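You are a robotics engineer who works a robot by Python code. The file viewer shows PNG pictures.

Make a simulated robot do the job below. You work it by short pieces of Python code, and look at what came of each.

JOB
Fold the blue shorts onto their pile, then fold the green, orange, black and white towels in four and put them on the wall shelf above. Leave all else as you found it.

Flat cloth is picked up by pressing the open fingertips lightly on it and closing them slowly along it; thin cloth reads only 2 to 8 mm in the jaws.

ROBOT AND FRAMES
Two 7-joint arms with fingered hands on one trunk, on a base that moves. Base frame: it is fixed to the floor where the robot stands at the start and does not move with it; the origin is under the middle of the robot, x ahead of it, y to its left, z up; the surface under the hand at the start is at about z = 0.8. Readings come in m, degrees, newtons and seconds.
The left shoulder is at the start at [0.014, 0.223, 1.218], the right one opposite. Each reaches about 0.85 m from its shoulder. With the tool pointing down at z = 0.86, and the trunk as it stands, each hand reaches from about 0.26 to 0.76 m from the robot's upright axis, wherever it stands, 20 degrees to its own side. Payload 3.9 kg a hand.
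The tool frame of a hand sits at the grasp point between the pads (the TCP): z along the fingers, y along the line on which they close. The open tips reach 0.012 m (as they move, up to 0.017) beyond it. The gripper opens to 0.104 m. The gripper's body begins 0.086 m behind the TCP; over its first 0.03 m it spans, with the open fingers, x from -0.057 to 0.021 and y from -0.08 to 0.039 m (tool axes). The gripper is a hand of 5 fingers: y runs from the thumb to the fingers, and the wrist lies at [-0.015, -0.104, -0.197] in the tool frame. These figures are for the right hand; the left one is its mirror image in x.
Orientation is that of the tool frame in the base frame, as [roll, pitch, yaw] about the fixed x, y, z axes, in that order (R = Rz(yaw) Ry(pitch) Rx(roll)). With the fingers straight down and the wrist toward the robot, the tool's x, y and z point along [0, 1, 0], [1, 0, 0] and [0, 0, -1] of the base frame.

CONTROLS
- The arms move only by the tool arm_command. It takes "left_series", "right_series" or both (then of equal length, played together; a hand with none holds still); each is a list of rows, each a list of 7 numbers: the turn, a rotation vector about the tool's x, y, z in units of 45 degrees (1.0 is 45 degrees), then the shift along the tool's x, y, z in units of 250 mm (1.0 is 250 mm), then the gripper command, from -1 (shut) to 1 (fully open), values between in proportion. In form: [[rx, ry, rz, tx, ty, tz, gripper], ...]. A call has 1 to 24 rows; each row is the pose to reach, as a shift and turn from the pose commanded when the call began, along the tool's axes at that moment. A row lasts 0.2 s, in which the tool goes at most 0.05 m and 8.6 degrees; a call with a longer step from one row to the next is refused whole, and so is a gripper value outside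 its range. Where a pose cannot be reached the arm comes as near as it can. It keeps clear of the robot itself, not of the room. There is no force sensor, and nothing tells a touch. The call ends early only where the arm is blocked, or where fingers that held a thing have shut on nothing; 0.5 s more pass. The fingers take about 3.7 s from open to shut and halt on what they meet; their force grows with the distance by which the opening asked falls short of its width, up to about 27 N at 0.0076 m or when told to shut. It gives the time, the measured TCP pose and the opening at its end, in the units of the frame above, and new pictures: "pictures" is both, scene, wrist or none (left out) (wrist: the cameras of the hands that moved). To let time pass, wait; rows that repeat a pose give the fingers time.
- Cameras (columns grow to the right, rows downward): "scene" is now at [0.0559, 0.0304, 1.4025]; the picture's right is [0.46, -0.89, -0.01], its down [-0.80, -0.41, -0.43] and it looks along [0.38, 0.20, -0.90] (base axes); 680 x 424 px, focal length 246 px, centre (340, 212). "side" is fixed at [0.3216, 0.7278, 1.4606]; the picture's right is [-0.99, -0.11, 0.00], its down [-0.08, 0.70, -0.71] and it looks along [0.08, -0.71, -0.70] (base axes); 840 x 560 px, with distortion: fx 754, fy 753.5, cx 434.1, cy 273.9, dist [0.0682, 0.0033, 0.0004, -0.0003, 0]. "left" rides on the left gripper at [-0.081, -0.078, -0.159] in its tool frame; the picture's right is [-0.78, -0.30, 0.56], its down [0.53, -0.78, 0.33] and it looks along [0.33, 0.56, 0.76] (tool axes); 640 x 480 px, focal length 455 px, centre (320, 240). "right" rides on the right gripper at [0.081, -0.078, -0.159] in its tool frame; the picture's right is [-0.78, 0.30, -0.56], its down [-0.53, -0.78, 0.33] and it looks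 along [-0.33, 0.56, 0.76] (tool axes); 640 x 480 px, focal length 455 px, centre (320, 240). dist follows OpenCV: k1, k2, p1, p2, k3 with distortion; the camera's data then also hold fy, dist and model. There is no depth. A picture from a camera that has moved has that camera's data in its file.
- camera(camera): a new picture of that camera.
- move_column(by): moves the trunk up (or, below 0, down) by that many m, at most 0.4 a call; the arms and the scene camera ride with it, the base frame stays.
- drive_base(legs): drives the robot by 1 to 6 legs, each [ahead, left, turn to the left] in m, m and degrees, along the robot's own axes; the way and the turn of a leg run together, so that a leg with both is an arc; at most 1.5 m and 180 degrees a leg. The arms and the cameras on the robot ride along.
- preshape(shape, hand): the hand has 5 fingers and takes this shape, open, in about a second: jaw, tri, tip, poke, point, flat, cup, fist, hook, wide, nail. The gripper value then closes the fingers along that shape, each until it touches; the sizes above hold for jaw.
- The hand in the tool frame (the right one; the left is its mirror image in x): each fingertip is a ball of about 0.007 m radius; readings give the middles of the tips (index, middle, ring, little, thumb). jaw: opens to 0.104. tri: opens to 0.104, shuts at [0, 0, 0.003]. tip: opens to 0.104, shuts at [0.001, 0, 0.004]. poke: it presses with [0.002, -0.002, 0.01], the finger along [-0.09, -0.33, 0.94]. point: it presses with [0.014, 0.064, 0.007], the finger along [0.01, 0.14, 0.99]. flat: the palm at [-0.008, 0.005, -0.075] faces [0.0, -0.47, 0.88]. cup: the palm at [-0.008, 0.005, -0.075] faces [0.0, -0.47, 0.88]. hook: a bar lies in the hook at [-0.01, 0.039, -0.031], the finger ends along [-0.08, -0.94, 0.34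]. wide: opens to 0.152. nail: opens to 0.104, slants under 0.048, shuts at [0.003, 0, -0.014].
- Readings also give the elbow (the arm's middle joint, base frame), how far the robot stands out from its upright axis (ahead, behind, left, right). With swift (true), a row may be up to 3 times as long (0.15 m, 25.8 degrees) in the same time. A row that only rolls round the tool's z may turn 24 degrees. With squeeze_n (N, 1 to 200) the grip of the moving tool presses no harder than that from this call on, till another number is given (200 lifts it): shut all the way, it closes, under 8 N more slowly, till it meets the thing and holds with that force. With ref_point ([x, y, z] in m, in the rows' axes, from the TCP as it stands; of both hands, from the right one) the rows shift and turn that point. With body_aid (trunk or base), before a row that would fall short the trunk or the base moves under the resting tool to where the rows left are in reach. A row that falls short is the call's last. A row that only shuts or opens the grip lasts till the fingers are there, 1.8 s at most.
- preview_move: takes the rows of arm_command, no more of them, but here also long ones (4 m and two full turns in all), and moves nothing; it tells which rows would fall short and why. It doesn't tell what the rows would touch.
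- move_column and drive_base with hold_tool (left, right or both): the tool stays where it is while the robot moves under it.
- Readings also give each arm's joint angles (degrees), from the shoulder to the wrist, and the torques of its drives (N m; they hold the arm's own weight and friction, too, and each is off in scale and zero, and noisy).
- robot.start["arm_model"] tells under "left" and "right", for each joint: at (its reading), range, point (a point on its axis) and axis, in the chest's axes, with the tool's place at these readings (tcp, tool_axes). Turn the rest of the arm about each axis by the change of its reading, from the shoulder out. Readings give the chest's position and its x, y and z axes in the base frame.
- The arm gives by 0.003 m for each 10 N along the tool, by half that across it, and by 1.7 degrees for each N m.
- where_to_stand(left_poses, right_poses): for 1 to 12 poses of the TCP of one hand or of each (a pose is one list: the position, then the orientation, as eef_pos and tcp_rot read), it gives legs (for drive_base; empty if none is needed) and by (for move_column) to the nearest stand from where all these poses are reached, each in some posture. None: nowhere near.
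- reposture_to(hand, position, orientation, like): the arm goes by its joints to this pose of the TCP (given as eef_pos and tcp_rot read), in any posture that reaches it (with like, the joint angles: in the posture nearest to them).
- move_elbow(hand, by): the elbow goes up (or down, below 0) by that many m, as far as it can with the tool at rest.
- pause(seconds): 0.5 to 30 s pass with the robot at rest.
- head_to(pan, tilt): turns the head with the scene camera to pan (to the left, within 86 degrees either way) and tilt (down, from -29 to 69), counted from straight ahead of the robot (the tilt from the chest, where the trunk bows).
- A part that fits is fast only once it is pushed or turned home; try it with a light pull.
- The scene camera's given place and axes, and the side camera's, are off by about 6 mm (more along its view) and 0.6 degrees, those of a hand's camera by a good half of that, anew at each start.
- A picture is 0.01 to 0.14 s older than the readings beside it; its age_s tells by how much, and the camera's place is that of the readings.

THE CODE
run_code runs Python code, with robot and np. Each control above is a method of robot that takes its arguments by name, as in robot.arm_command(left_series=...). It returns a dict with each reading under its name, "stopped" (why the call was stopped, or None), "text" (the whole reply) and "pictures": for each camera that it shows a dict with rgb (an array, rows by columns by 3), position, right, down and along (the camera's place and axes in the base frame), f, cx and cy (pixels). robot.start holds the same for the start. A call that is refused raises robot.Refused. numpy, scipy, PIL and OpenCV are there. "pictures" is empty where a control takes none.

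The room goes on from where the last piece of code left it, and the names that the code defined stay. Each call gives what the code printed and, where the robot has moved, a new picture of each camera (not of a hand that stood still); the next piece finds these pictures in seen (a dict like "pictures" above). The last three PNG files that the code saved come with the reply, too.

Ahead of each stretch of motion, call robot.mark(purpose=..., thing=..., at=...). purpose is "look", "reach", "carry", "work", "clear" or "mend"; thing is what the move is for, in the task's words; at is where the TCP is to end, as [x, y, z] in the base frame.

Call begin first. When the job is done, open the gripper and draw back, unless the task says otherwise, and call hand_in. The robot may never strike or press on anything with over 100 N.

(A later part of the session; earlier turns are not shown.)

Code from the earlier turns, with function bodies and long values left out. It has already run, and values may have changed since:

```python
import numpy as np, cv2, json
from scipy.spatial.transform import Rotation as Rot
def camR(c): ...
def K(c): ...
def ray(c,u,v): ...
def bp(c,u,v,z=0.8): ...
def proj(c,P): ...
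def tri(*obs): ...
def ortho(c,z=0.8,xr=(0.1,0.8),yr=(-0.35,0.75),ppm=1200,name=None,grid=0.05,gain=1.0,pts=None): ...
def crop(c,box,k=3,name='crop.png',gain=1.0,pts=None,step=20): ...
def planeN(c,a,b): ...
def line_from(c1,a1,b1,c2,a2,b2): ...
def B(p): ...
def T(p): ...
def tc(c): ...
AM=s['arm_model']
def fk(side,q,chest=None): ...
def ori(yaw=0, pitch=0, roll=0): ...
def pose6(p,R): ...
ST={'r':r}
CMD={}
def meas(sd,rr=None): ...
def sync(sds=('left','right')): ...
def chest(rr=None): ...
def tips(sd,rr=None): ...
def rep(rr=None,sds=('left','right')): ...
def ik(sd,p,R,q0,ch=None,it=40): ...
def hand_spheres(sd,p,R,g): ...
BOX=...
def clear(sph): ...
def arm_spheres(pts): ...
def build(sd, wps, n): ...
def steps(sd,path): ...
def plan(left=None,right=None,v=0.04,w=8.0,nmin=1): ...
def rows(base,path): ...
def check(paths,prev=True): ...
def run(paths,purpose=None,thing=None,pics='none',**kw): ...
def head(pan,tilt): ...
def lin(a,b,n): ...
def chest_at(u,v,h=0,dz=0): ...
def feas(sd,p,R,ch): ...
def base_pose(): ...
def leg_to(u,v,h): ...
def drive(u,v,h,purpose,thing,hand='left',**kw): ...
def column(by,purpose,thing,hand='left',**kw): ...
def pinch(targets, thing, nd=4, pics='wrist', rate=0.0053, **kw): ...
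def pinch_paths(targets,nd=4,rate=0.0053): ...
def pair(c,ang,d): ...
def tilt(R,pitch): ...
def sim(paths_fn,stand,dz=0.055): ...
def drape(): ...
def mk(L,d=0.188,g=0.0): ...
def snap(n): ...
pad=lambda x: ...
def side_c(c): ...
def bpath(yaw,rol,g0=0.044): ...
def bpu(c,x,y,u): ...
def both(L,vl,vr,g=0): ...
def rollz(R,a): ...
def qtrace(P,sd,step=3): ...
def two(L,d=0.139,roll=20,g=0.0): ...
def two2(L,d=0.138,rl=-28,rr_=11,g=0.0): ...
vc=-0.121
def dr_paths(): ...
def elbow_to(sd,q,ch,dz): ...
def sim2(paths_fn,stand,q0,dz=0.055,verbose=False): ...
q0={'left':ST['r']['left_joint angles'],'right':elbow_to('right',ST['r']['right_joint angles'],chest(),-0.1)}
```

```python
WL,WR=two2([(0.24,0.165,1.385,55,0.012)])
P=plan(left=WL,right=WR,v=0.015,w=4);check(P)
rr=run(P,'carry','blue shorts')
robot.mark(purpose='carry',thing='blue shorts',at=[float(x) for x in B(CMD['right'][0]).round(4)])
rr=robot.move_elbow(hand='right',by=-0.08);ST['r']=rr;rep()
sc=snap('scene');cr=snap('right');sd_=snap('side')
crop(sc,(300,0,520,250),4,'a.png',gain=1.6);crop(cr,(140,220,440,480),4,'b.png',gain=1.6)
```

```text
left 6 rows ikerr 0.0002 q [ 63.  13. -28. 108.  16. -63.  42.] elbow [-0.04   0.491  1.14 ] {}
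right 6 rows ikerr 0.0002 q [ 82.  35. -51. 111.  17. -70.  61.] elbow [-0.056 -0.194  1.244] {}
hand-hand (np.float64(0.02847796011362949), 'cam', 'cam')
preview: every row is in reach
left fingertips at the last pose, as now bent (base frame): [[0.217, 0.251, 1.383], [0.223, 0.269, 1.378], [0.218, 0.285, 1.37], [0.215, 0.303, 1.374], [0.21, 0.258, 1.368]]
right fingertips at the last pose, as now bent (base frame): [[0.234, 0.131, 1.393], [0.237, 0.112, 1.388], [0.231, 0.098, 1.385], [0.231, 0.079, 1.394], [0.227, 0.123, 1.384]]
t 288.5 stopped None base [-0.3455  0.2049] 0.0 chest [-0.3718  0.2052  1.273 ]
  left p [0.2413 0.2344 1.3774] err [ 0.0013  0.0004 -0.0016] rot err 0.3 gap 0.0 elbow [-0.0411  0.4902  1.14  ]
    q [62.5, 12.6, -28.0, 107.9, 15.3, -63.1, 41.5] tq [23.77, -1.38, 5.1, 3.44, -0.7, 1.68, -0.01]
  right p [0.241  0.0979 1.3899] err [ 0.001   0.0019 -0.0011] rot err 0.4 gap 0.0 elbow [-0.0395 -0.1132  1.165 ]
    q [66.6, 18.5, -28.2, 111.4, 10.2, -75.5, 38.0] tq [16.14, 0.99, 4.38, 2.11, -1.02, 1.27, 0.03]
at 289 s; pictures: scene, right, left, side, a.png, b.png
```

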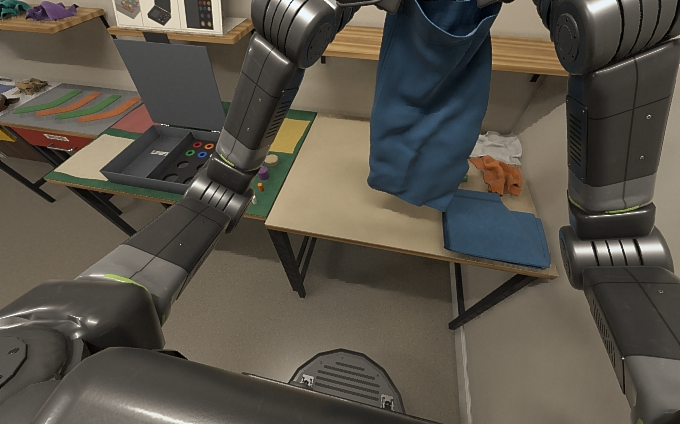

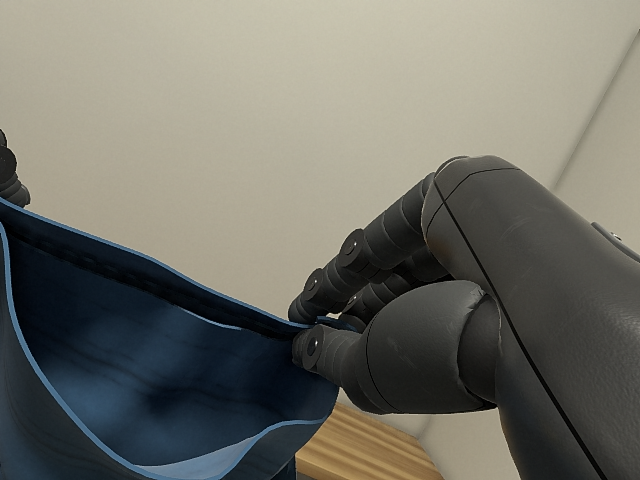

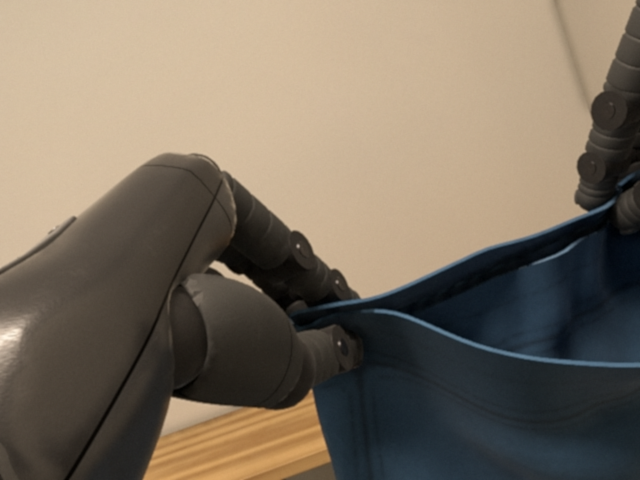

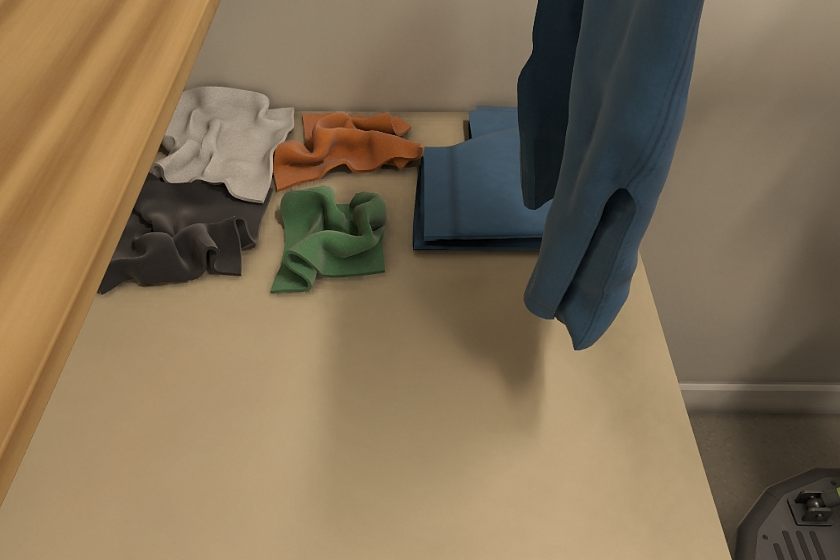

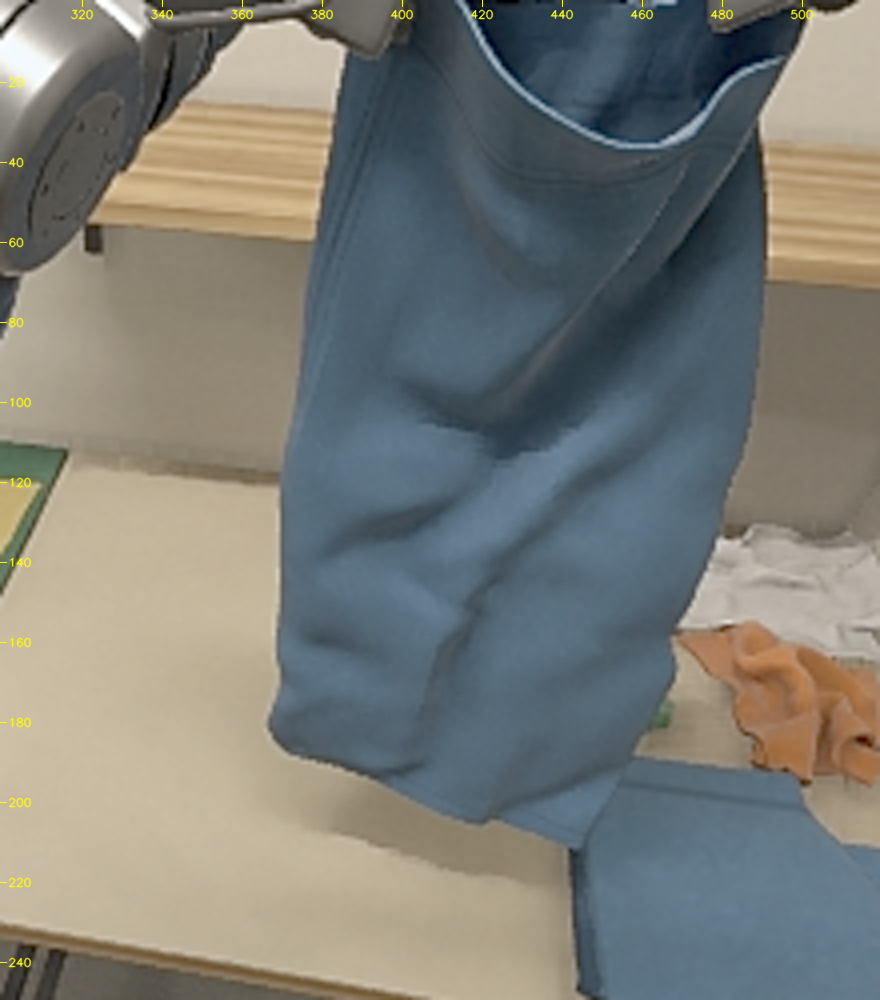

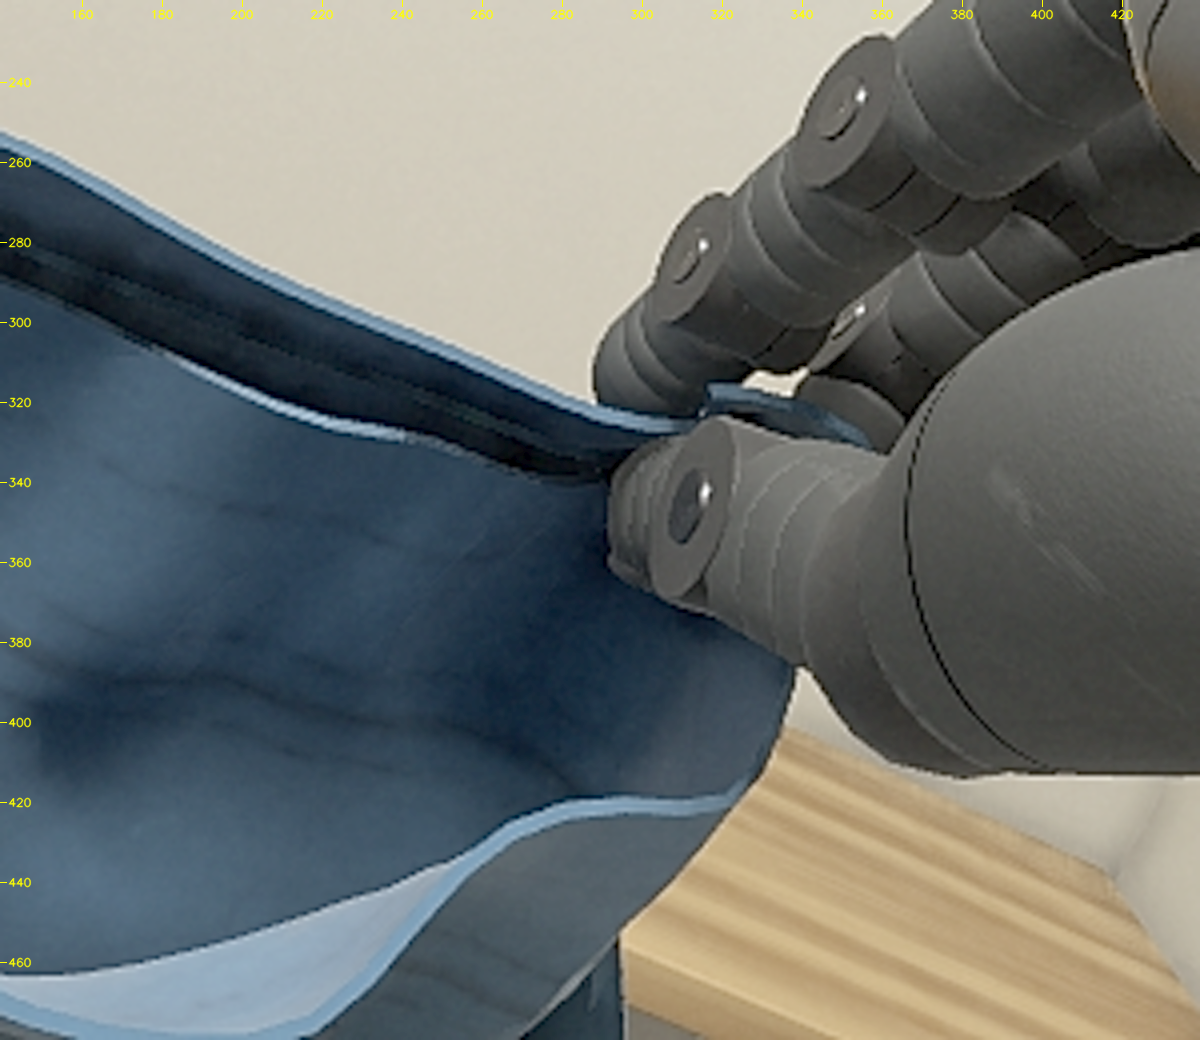

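```python
print('near leg inner corner',tri((sc,368,181),(sd_,577,350)))
print('far leg outer corner',tri((sc,445,211),(sd_,535,208)))
for n,(x,y) in dict(hemL=(370,186),hemR=(445,211),sideR=(468,168),sideR2=(487,110),sideL=(371,115)).items():print(n,bpu(sc,x,y,0.255))
q0={s:ST['r'][s+'_joint angles'] for s in ('left','right')}
print(sim2(dr_paths,(-0.17,0.17,-14),q0,verbose=True))
```

```text
near leg inner corner (array([0.272 , 0.2499, 0.9322]), [0.0006, 0.0006])
far leg outer corner (array([ 0.2704, -0.011 ,  0.8668]), [0.0121, 0.0121])
hemL [0.255  0.2407 0.93  ]
hemR [0.255  0.0005 0.8702]
sideR [0.255  0.0015 1.047 ]
sideR2 [0.255  0.0244 1.2009]
sideL [0.255  0.2606 1.1609]
     ([63, 9, -30, 108, 9, -66, 44], [0.2, 0.35, 1.14])
     ([63, -7, -43, 102, -21, -77, 56], [0.17, 0.26, 1.13])
     ([44, -6, -55, 114, -33, -82, 62], [0.12, 0.28, 1.05])
     ([26, -6, -71, 119, -46, -90, 72], [0.03, 0.29, 0.98])
     ([26, -2, -54, 104, -19, -79, 76], [0.04, 0.32, 0.98])
     ([37, -4, -40, 74, 8, -68, 67], [0.09, 0.29, 1.02])
     ([43, -6, -37, 59, 16, -64, 62], [0.11, 0.28, 1.05])
     ([66, 22, -25, 112, 16, -72, 35], [0.04, -0.23, 1.16])
     ([57, 38, -15, 105, 49, -53, 17], [-0.03, -0.3, 1.14])
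     ([27, 47, -4, 123, 49, -47, 21], [-0.15, -0.31, 1.08])
     ([-16, 51, 19, 137, 54, -40, 16], [-0.31, -0.29, 1.08])
     ([18, 47, -18, 111, 50, -58, 18], [-0.18, -0.3, 1.06])
     ([45, 28, -33, 69, 50, -69, 6], [-0.03, -0.24, 1.07])
     ([54, 20, -36, 48, 50, -68, -1], [0.02, -0.21, 1.1])
{'left': (0.0, 0.262, 16, 0.14), 'right': (0.0001, -0.036, 7, 0.34)}
at 289 s; pictures: none, as the robot has not moved
```

```python
rr=robot.move_elbow(hand='right',by=-0.04);ST['r']=rr;rep(sds=['right'])
vc=-0.12
DR=[(0.35,vc,1.372,55,0.012),(0.32,vc,1.31,54,0.012),(0.24,vc,1.21,48,0.012),(0.16,vc,1.11,40,0.012),(0.18,vc,1.045,27,0.010),(0.275,vc,0.962,7,0.005),(0.382,vc,0.882,-14,0)]
q0={s:ST['r'][s+'_joint angles'] for s in ('left','right')}
for st in [(-0.17,0.17,-14),(-0.17,0.2,-14),(-0.15,0.21,-18)]: print(st,sim2(dr_paths,st,q0))
print(sim2(dr_paths,(-0.17,0.18,-14),q0,verbose=True))
```

```text
t 291.4 stopped None base [-0.3455  0.2049] 0.0 chest [-0.3719  0.2049  1.2747]
  right p [0.2408 0.097  1.39  ] err [ 0.0008  0.001  -0.001 ] rot err 0.3 gap 0.0 elbow [-0.042  -0.0233  1.128 ]
    q [59.9, 1.7, -13.1, 111.5, 2.8, -77.6, 18.2] tq [15.43, -0.28, 1.71, 3.43, -0.59, 1.56, 0.0]
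(-0.17, 0.17, -14) {'left': (0.0, 0.263, 15, 0.14), 'right': (0.0001, 0.04, 5, 0.27)}
(-0.17, 0.2, -14) {'left': (0.0, 0.263, 11, 0.15), 'right': (0.0002, 0.04, 10, 0.28)}
(-0.15, 0.21, -18) {'left': (0.0, 0.263, 12, 0.14), 'right': (0.0002, 0.04, 11, 0.28)}
     ([63, 9, -30, 109, 9, -66, 44], [0.2, 0.36, 1.14])
     ([65, -9, -44, 101, -21, -79, 55], [0.17, 0.25, 1.15])
     ([47, -8, -58, 114, -34, -86, 63], [0.12, 0.27, 1.06])
     ([29, -7, -74, 118, -47, -93, 74], [0.04, 0.3, 0.99])
     ([28, -3, -56, 103, -18, -80, 78], [0.05, 0.32, 0.99])
     ([39, -5, -42, 72, 9, -68, 69], [0.1, 0.3, 1.03])
     ([45, -7, -39, 56, 17, -63, 63], [0.12, 0.28, 1.05])
     ([60, 5, -9, 112, 10, -77, 15], [0.07, -0.14, 1.12])
     ([57, 18, 6, 106, 43, -72, -1], [0.03, -0.21, 1.11])
     ([30, 20, 17, 125, 50, -73, -3], [-0.07, -0.19, 1.01])
     ([1, 17, 31, 136, 60, -73, -12], [-0.21, -0.15, 0.96])
     ([16, 19, 8, 111, 40, -81, -6], [-0.14, -0.17, 0.98])
     ([41, 14, -7, 67, 31, -80, -8], [-0.01, -0.17, 1.04])
     ([51, 11, -10, 45, 29, -75, -11], [0.03, -0.16, 1.08])
{'left': (0.0, 0.263, 14, 0.15), 'right': (0.0001, 0.04, 7, 0.27)}
at 291 s; pictures: scene, side
```

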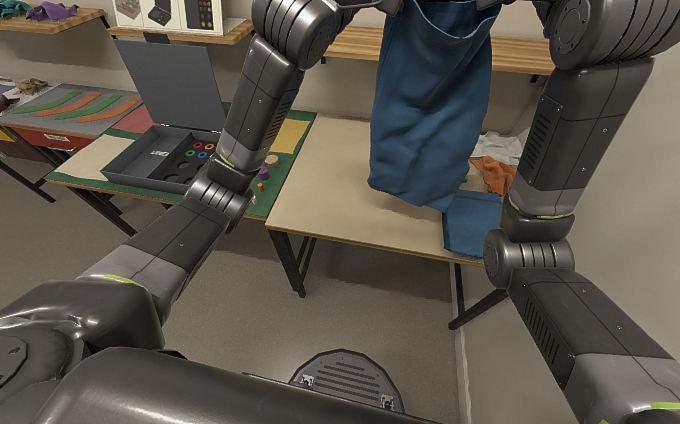

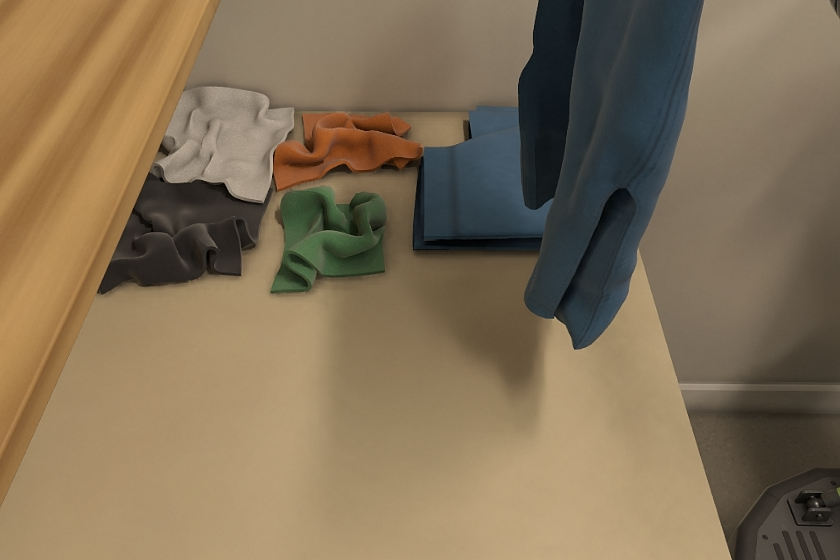

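```python
rr=drive(-0.165,0.19,-15,'carry','blue shorts',hand='right')
WL,WR=two2(DR[:1]);P=plan(left=WL,right=WR,v=0.025,w=5);check(P)
print(robot.preview_move(**{s+'_series':rows(CMD[s],x[::2]) for s,x in dr_paths().items()})['text'])
```

```text
t 293.9 stopped None base [-0.1619  0.1879] -15.2 chest [-0.1887  0.1961  1.2746]
  left p [0.41   0.0625 1.3778] err [0. 0. 0.] rot err 0.0 gap 0.0 elbow [0.2043 0.3848 1.141 ]
    q [62.2, 12.6, -28.0, 108.1, 15.2, -63.0, 41.5] tq [22.81, -0.38, 4.81, 3.81, -0.88, 1.6, 0.1]
  right p [ 0.3734 -0.0694  1.3902] err [0. 0. 0.] rot err 0.0 gap 0.0 elbow [ 0.0694 -0.1119  1.128 ]
    q [59.9, 1.8, -13.2, 111.6, 2.8, -77.6, 18.3] tq [15.55, -0.62, 2.27, 3.44, -0.53, 1.43, 0.02]
left 7 rows ikerr 0.0000 q [ 65. -10. -44. 100. -22. -79.  56.] elbow [0.175 0.257 1.151] {}
right 7 rows ikerr 0.0000 q [ 57.  18.   5. 103.  45. -71.  -2.] elbow [ 0.024 -0.202  1.122] {'wall': (0.04, 'wrist')}
hand-hand (np.float64(0.026316717510776882), 'cam', 'cam')
preview: every row is in reach
left fingertips at the last pose, as now bent (base frame): [[0.359, -0.02, 1.37], [0.365, -0.002, 1.366], [0.359, 0.014, 1.357], [0.357, 0.032, 1.361], [0.351, -0.013, 1.355]]
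right fingertips at the last pose, as now bent (base frame): [[0.375, -0.14, 1.381], [0.379, -0.16, 1.376], [0.373, -0.174, 1.373], [0.373, -0.192, 1.382], [0.369, -0.148, 1.371]]
every row is in reach
left fingertips at the last pose, as now bent (base frame): [[0.379, -0.017, 0.889], [0.376, -0.001, 0.881], [0.365, 0.015, 0.88], [0.366, 0.034, 0.882], [0.362, -0.012, 0.89]]
right fingertips at the last pose, as now bent (base frame): [[0.393, -0.139, 0.887], [0.391, -0.159, 0.884], [0.387, -0.172, 0.89], [0.396, -0.19, 0.895], [0.382, -0.147, 0.89]]
at 294 s; pictures: scene, right, left, side
```

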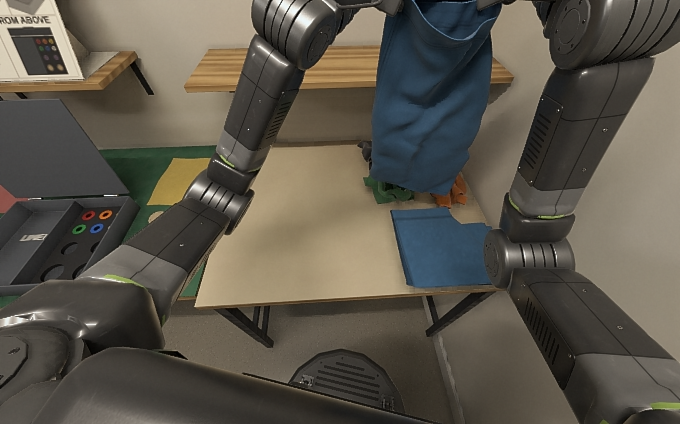

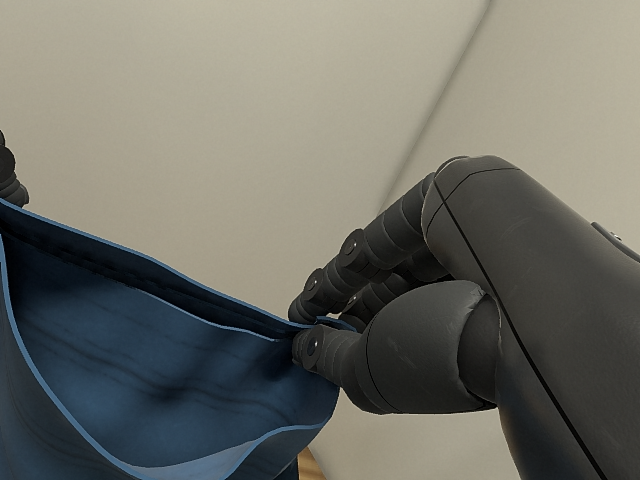

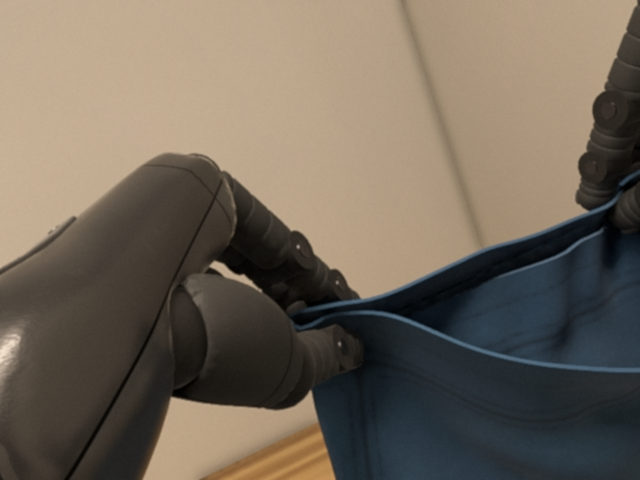

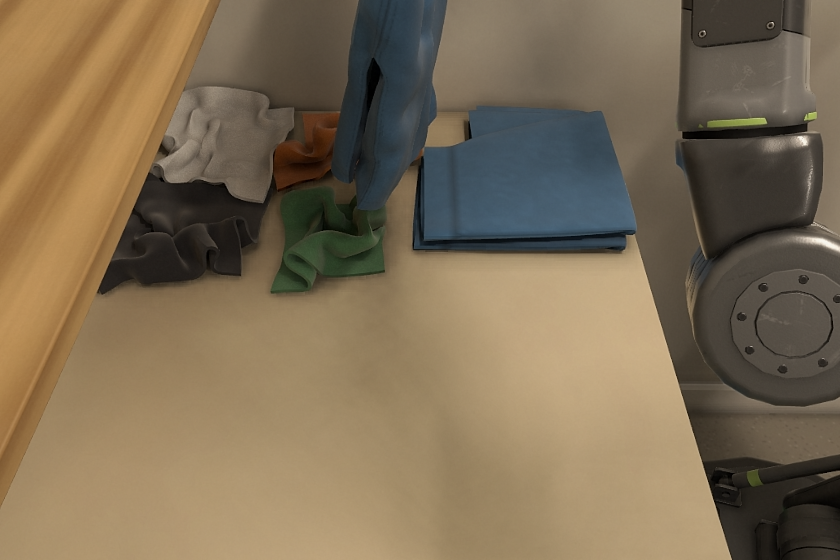

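```python
WL,WR=two2(DR[:1]);P=plan(left=WL,right=WR,v=0.02,w=4)
rr=run(P,'carry','blue shorts');rep()
sc=snap('scene');sd_=snap('side')
crop(sd_,(400,0,700,280),3,'a.png',gain=1.5);crop(sc,(380,60,580,320),4,'b.png',gain=1.5)
```

```text
t 296.4 stopped None base [-0.162  0.188] -15.2 chest [-0.1895  0.1944  1.2749]
  left p [ 0.3498 -0.0521  1.3654] err [-0.0002 -0.0011 -0.0006] rot err 0.3 gap 0.0 elbow [0.2068 0.2949 1.201 ]
    q [74.8, -1.2, -54.9, 100.1, -13.1, -83.7, 69.3] tq [22.71, -2.34, 6.54, 2.36, -1.45, 1.08, 0.02]
  right p [ 0.3499 -0.1898  1.3775] err [-0.0001 -0.0008 -0.0005] rot err 0.4 gap 0.0 elbow [-0.0001 -0.2326  1.129 ]
    q [56.6, 25.5, -1.3, 103.6, 47.8, -64.6, 3.6] tq [15.75, 2.69, 3.44, 3.43, -0.09, 1.49, -0.04]
at 297 s; pictures: scene, right, left, side, a.png, b.png
```

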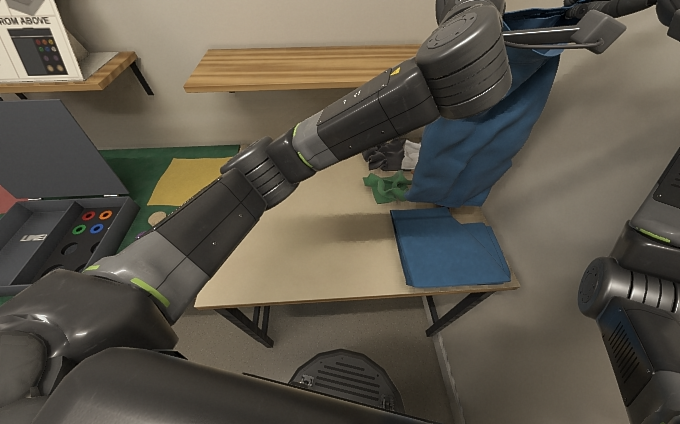

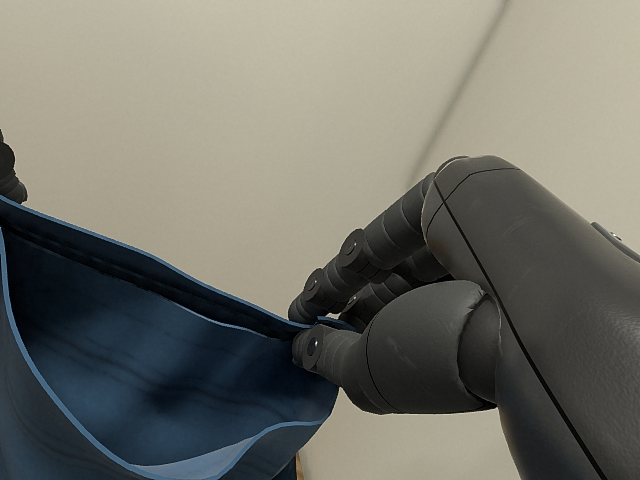

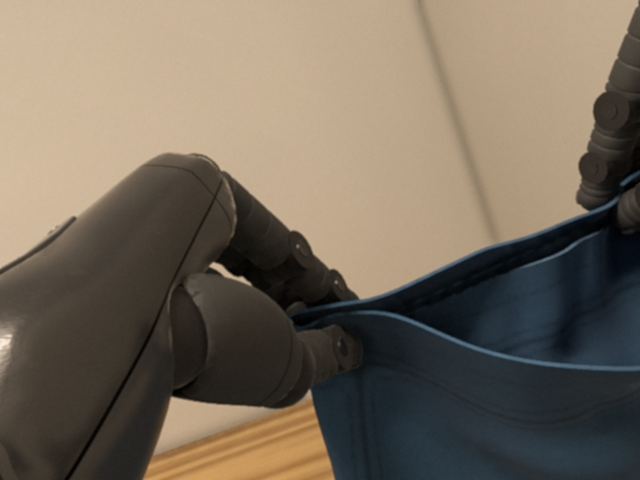

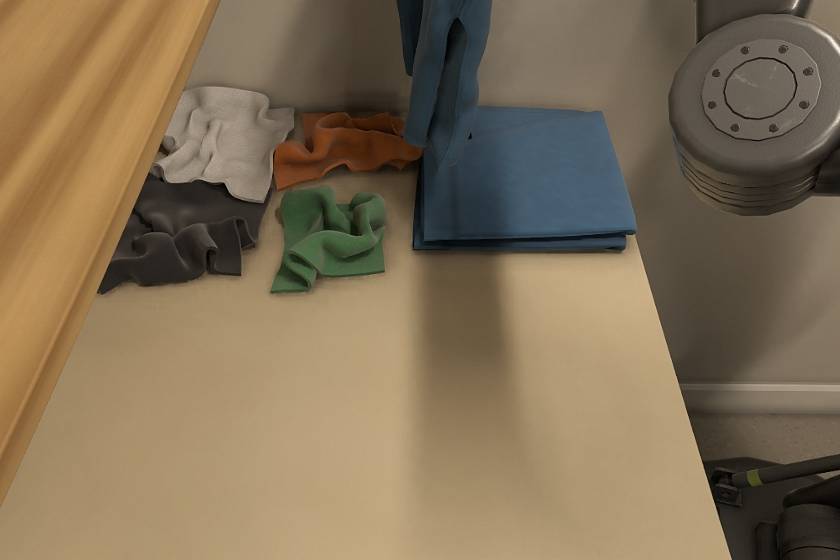

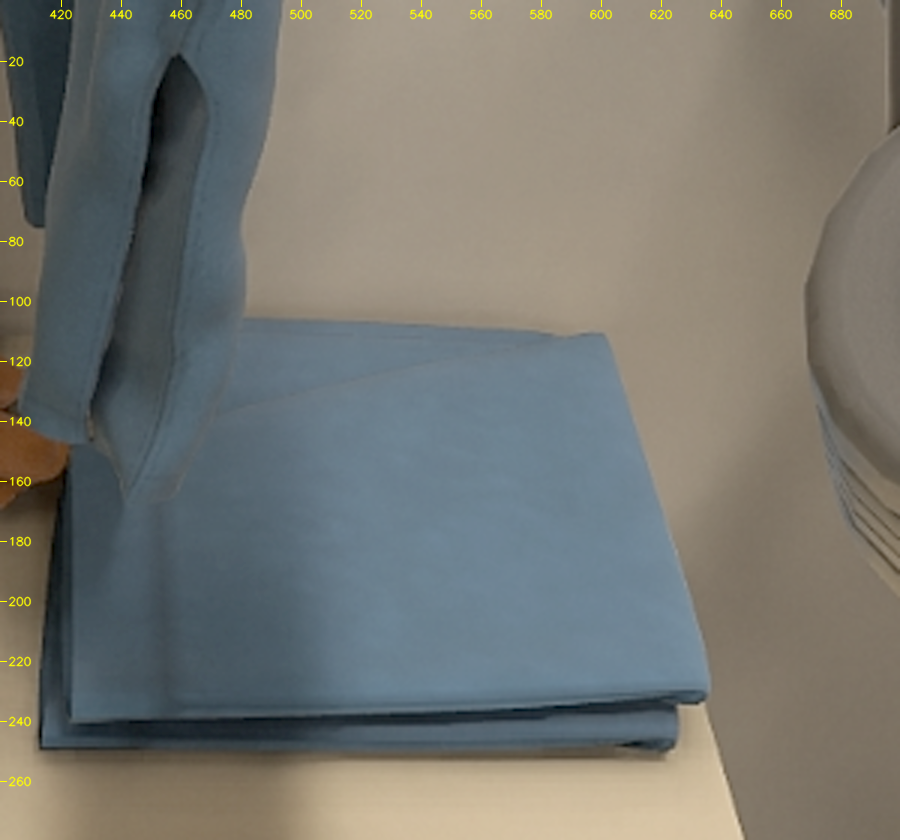

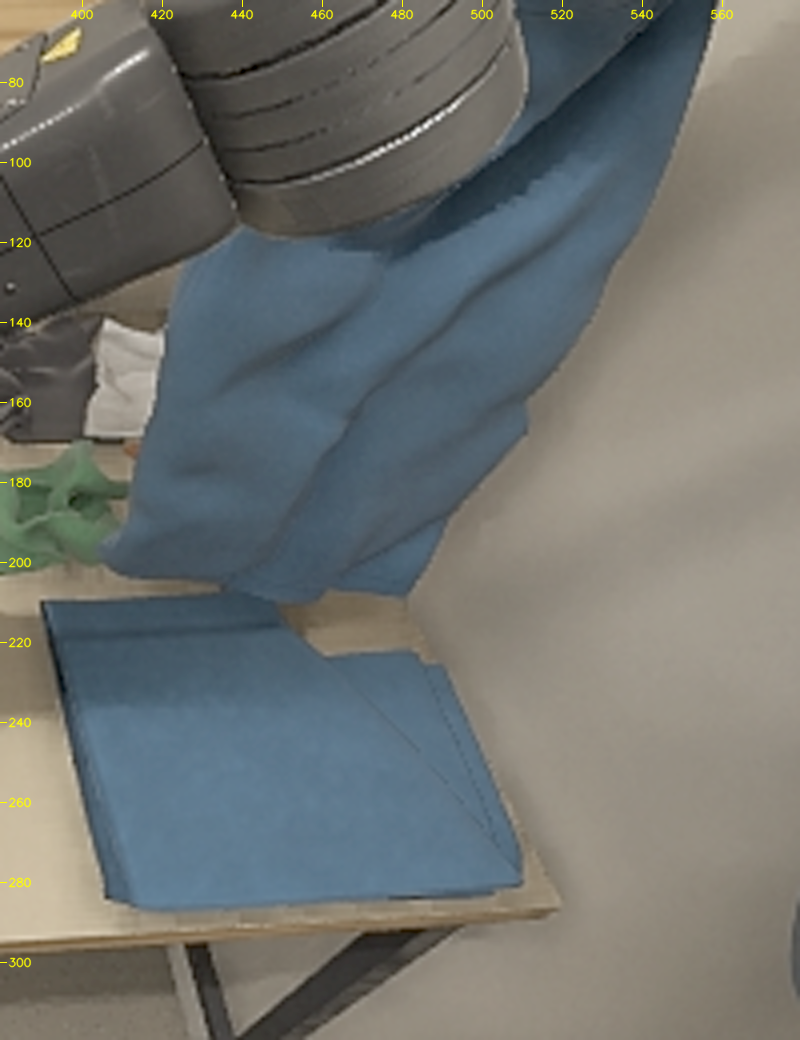

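```python
print('near inner',tri((sc,405,197),(sd_,442,166)))
print('far outer',tri((sc,481,208),(sd_,412,75)))
print('pile corner',tri((sc,390,210),(sd_,423,240)),tri((sc,414,286),(sd_,635,232)))
s2=snap('side');crop(s2,(380,0,560,200),4,'a.png',gain=1.5)
```

```text
near inner (array([ 0.3873, -0.039 ,  0.9202]), [0.0024, 0.0024])
far outer (array([ 0.4139, -0.3284,  0.849 ]), [0.0272, 0.0272])
pile corner (array([ 0.4113, -0.0123,  0.8276]), [0.0014, 0.0014]) (array([ 0.1461, -0.0272,  0.828 ]), [0.0012, 0.0012])
at 299 s; pictures: a.png
```

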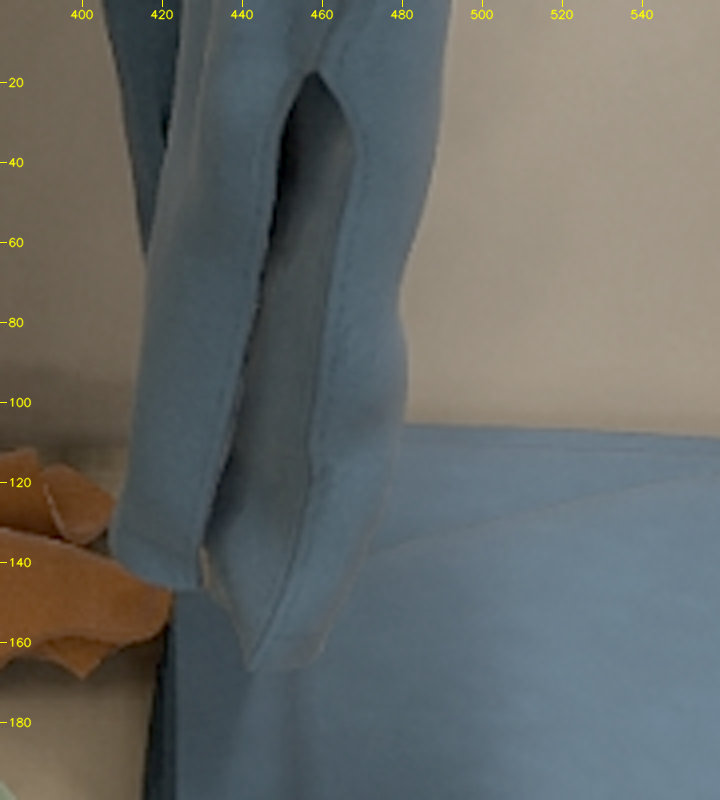

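```python
rr=robot.move_elbow(hand='right',by=-0.02);ST['r']=rr;rep(sds=['right'])
D1=[(0.322,vc,1.362,54,0.012),(0.305,vc,1.312,52,0.012),(0.24,vc,1.225,47,0.012)]
WL,WR=two2(D1);P=plan(left=WL,right=WR,v=0.022,w=4);check(P)
```

```text
t 302.4 stopped None base [-0.162   0.1879] -15.2 chest [-0.1891  0.1949  1.2754]
  right p [ 0.3507 -0.1897  1.3774] err [ 0.0007 -0.0007 -0.0006] rot err 0.2 gap 0.0 elbow [ 0.0168 -0.2084  1.124 ]
    q [56.7, 20.1, 3.5, 103.5, 45.4, -68.9, -0.8] tq [15.11, 3.29, 2.73, 3.75, -0.12, 1.5, -0.08]
left 12 rows ikerr 0.0003 q [ 58.  -3. -70. 115. -27. -99.  77.] elbow [0.166 0.29  1.107] {}
right 12 rows ikerr 0.0003 q [ 26.  24.  17. 127.  54. -73.  -1.] elbow [-0.105 -0.202  1.016] {'wall': (0.04, 'wrist')}
hand-hand (np.float64(0.028381092661638047), 'cam', 'cam')
preview: every row is in reach
left fingertips at the last pose, as now bent (base frame): [[0.251, -0.032, 1.222], [0.256, -0.014, 1.217], [0.249, 0.001, 1.209], [0.247, 0.02, 1.213], [0.241, -0.026, 1.209]]
right fingertips at the last pose, as now bent (base frame): [[0.267, -0.153, 1.233], [0.27, -0.173, 1.228], [0.263, -0.186, 1.226], [0.265, -0.205, 1.235], [0.259, -0.161, 1.224]]
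at 303 s; pictures: scene, side
```

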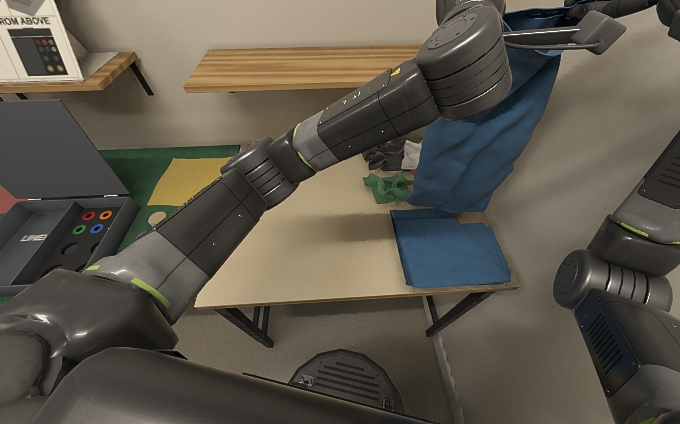

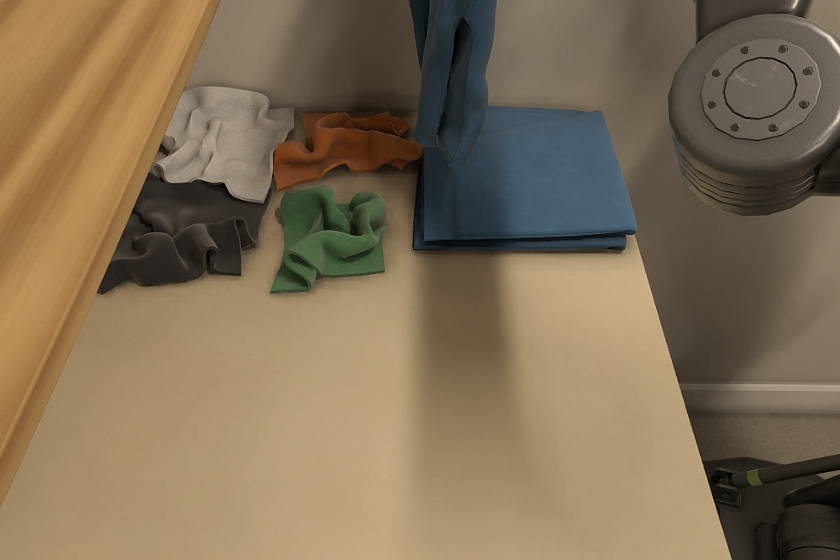

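```python
D1=[(0.328,vc,1.36,54,0.012),(0.312,vc,1.31,52,0.012),(0.245,vc,1.225,47,0.012)]
WL,WR=two2(D1);P=plan(left=WL,right=WR,v=0.022,w=4)
rr=run(P,'carry','blue shorts');rep()
sc=snap('scene');sd_=snap('side')
crop(sd_,(400,0,700,280),3,'a.png',gain=1.5);crop(sc,(380,100,600,320),4,'b.png',gain=1.5)
```

```text
t 305.3 stopped None base [-0.162   0.1879] -15.2 chest [-0.1911  0.1942  1.2746]
  left p [ 0.2448 -0.0524  1.2188] err [-0.0002 -0.0014 -0.0002] rot err 0.4 gap 0.0 elbow [0.182  0.2978 1.131 ]
    q [62.9, -1.4, -73.0, 114.4, -22.4, -100.2, 82.6] tq [18.99, -4.08, 6.02, 3.38, -1.56, 0.67, 0.06]
  right p [ 0.2448 -0.19    1.2302] err [-0.0002 -0.001  -0.0008] rot err 0.1 gap 0.0 elbow [-0.1021 -0.2005  1.017 ]
    q [26.6, 23.6, 16.4, 125.8, 53.1, -72.5, -1.4] tq [10.84, 5.16, 2.26, 3.22, -0.04, 1.31, -0.02]
at 306 s; pictures: scene, right, left, side, a.png, b.png
```

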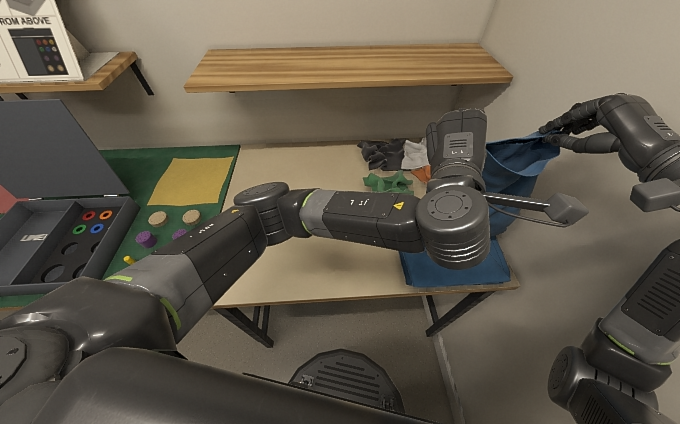

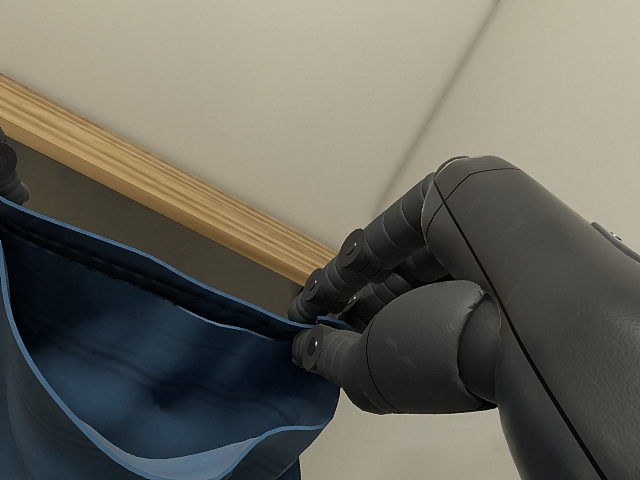

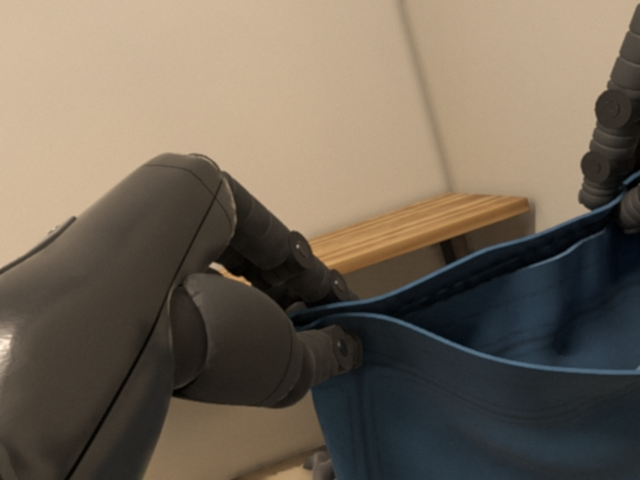

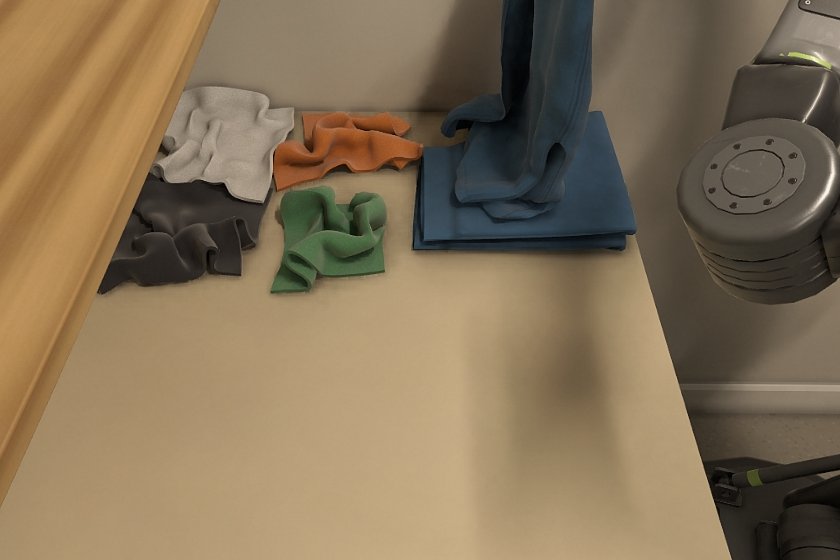

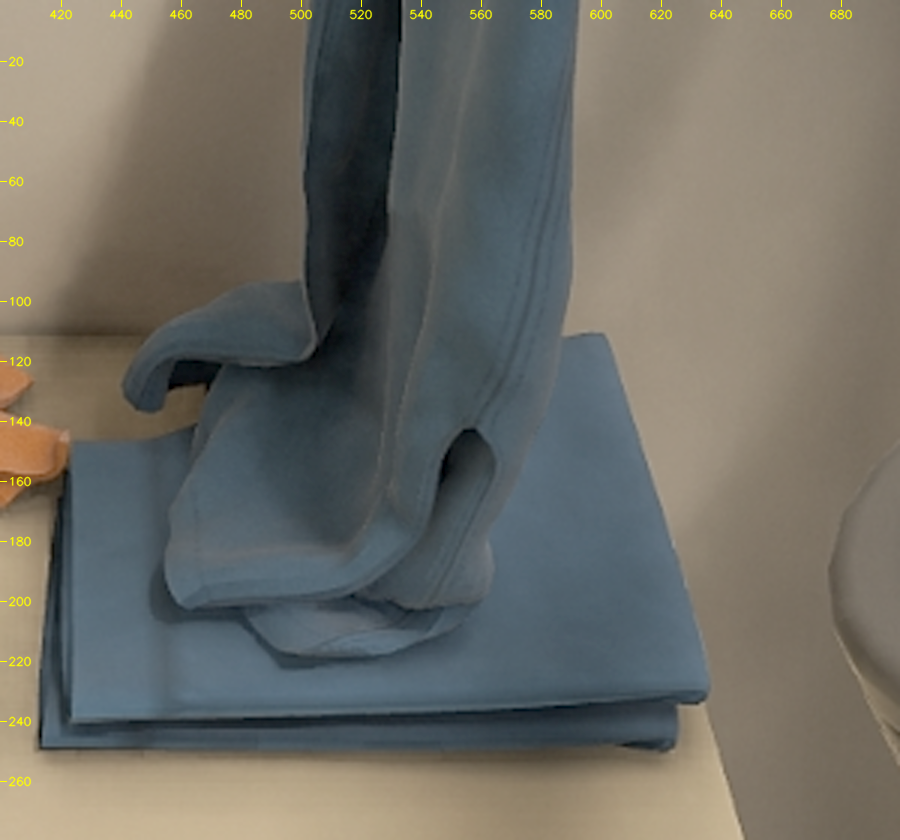

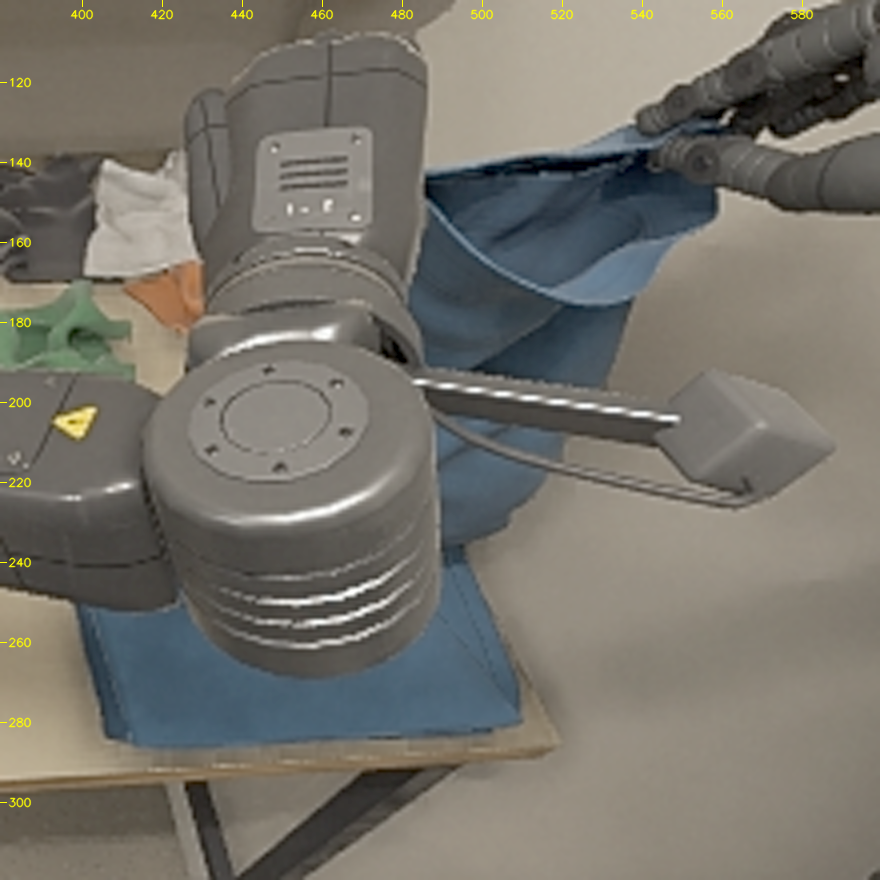

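```python
vc=-0.112
D2=[(0.195,vc-0.003,1.17,43,0.012),(0.152,vc,1.115,37,0.012)]
WL,WR=two2(D2);P=plan(left=WL,right=WR,v=0.022,w=4);check(P)
rr=run(P,'work','blue shorts');rep()
sc=snap('scene');sd_=snap('side')
crop(sd_,(400,0,700,280),3,'a.png',gain=1.5)
```

```text
left 8 rows ikerr 0.0002 q [  48.   -5.  -84.  119.  -31. -109.   89.] elbow [0.128 0.291 1.06 ] {}
right 8 rows ikerr 0.0002 q [  2.  22.  29. 137.  60. -74.  -7.] elbow [-0.221 -0.162  0.974] {'wall': (0.041, 'wrist')}
hand-hand (np.float64(0.028276771940380613), 'cam', 'cam')
preview: every row is in reach
left fingertips at the last pose, as now bent (base frame): [[0.163, -0.034, 1.111], [0.167, -0.016, 1.105], [0.159, -0.001, 1.098], [0.158, 0.017, 1.102], [0.151, -0.028, 1.099]]
right fingertips at the last pose, as now bent (base frame): [[0.179, -0.155, 1.121], [0.181, -0.175, 1.116], [0.174, -0.189, 1.116], [0.177, -0.207, 1.125], [0.17, -0.164, 1.115]]
t 309.6 stopped None base [-0.162   0.1879] -15.2 chest [-0.1922  0.1946  1.2741]
  left p [ 0.1521 -0.0441  1.1088] err [ 0.0001 -0.0011 -0.0002] rot err 0.4 gap 0.0 elbow [0.1486 0.2876 1.086 ]
    q [54.4, -4.5, -88.0, 118.6, -25.8, -112.4, 95.1] tq [16.31, -5.71, 6.03, 4.07, -1.51, 0.6, 0.02]
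  right p [ 0.1519 -0.182   1.12  ] err [-0.0001 -0.001  -0.001 ] rot err 0.3 gap 0.0 elbow [-0.2199 -0.1574  0.973 ]
    q [1.7, 20.9, 29.0, 136.9, 60.2, -74.2, -7.8] tq [6.03, 5.02, 2.5, 4.17, 0.11, 1.3, -0.03]
at 310 s; pictures: scene, right, left, side, a.png
```

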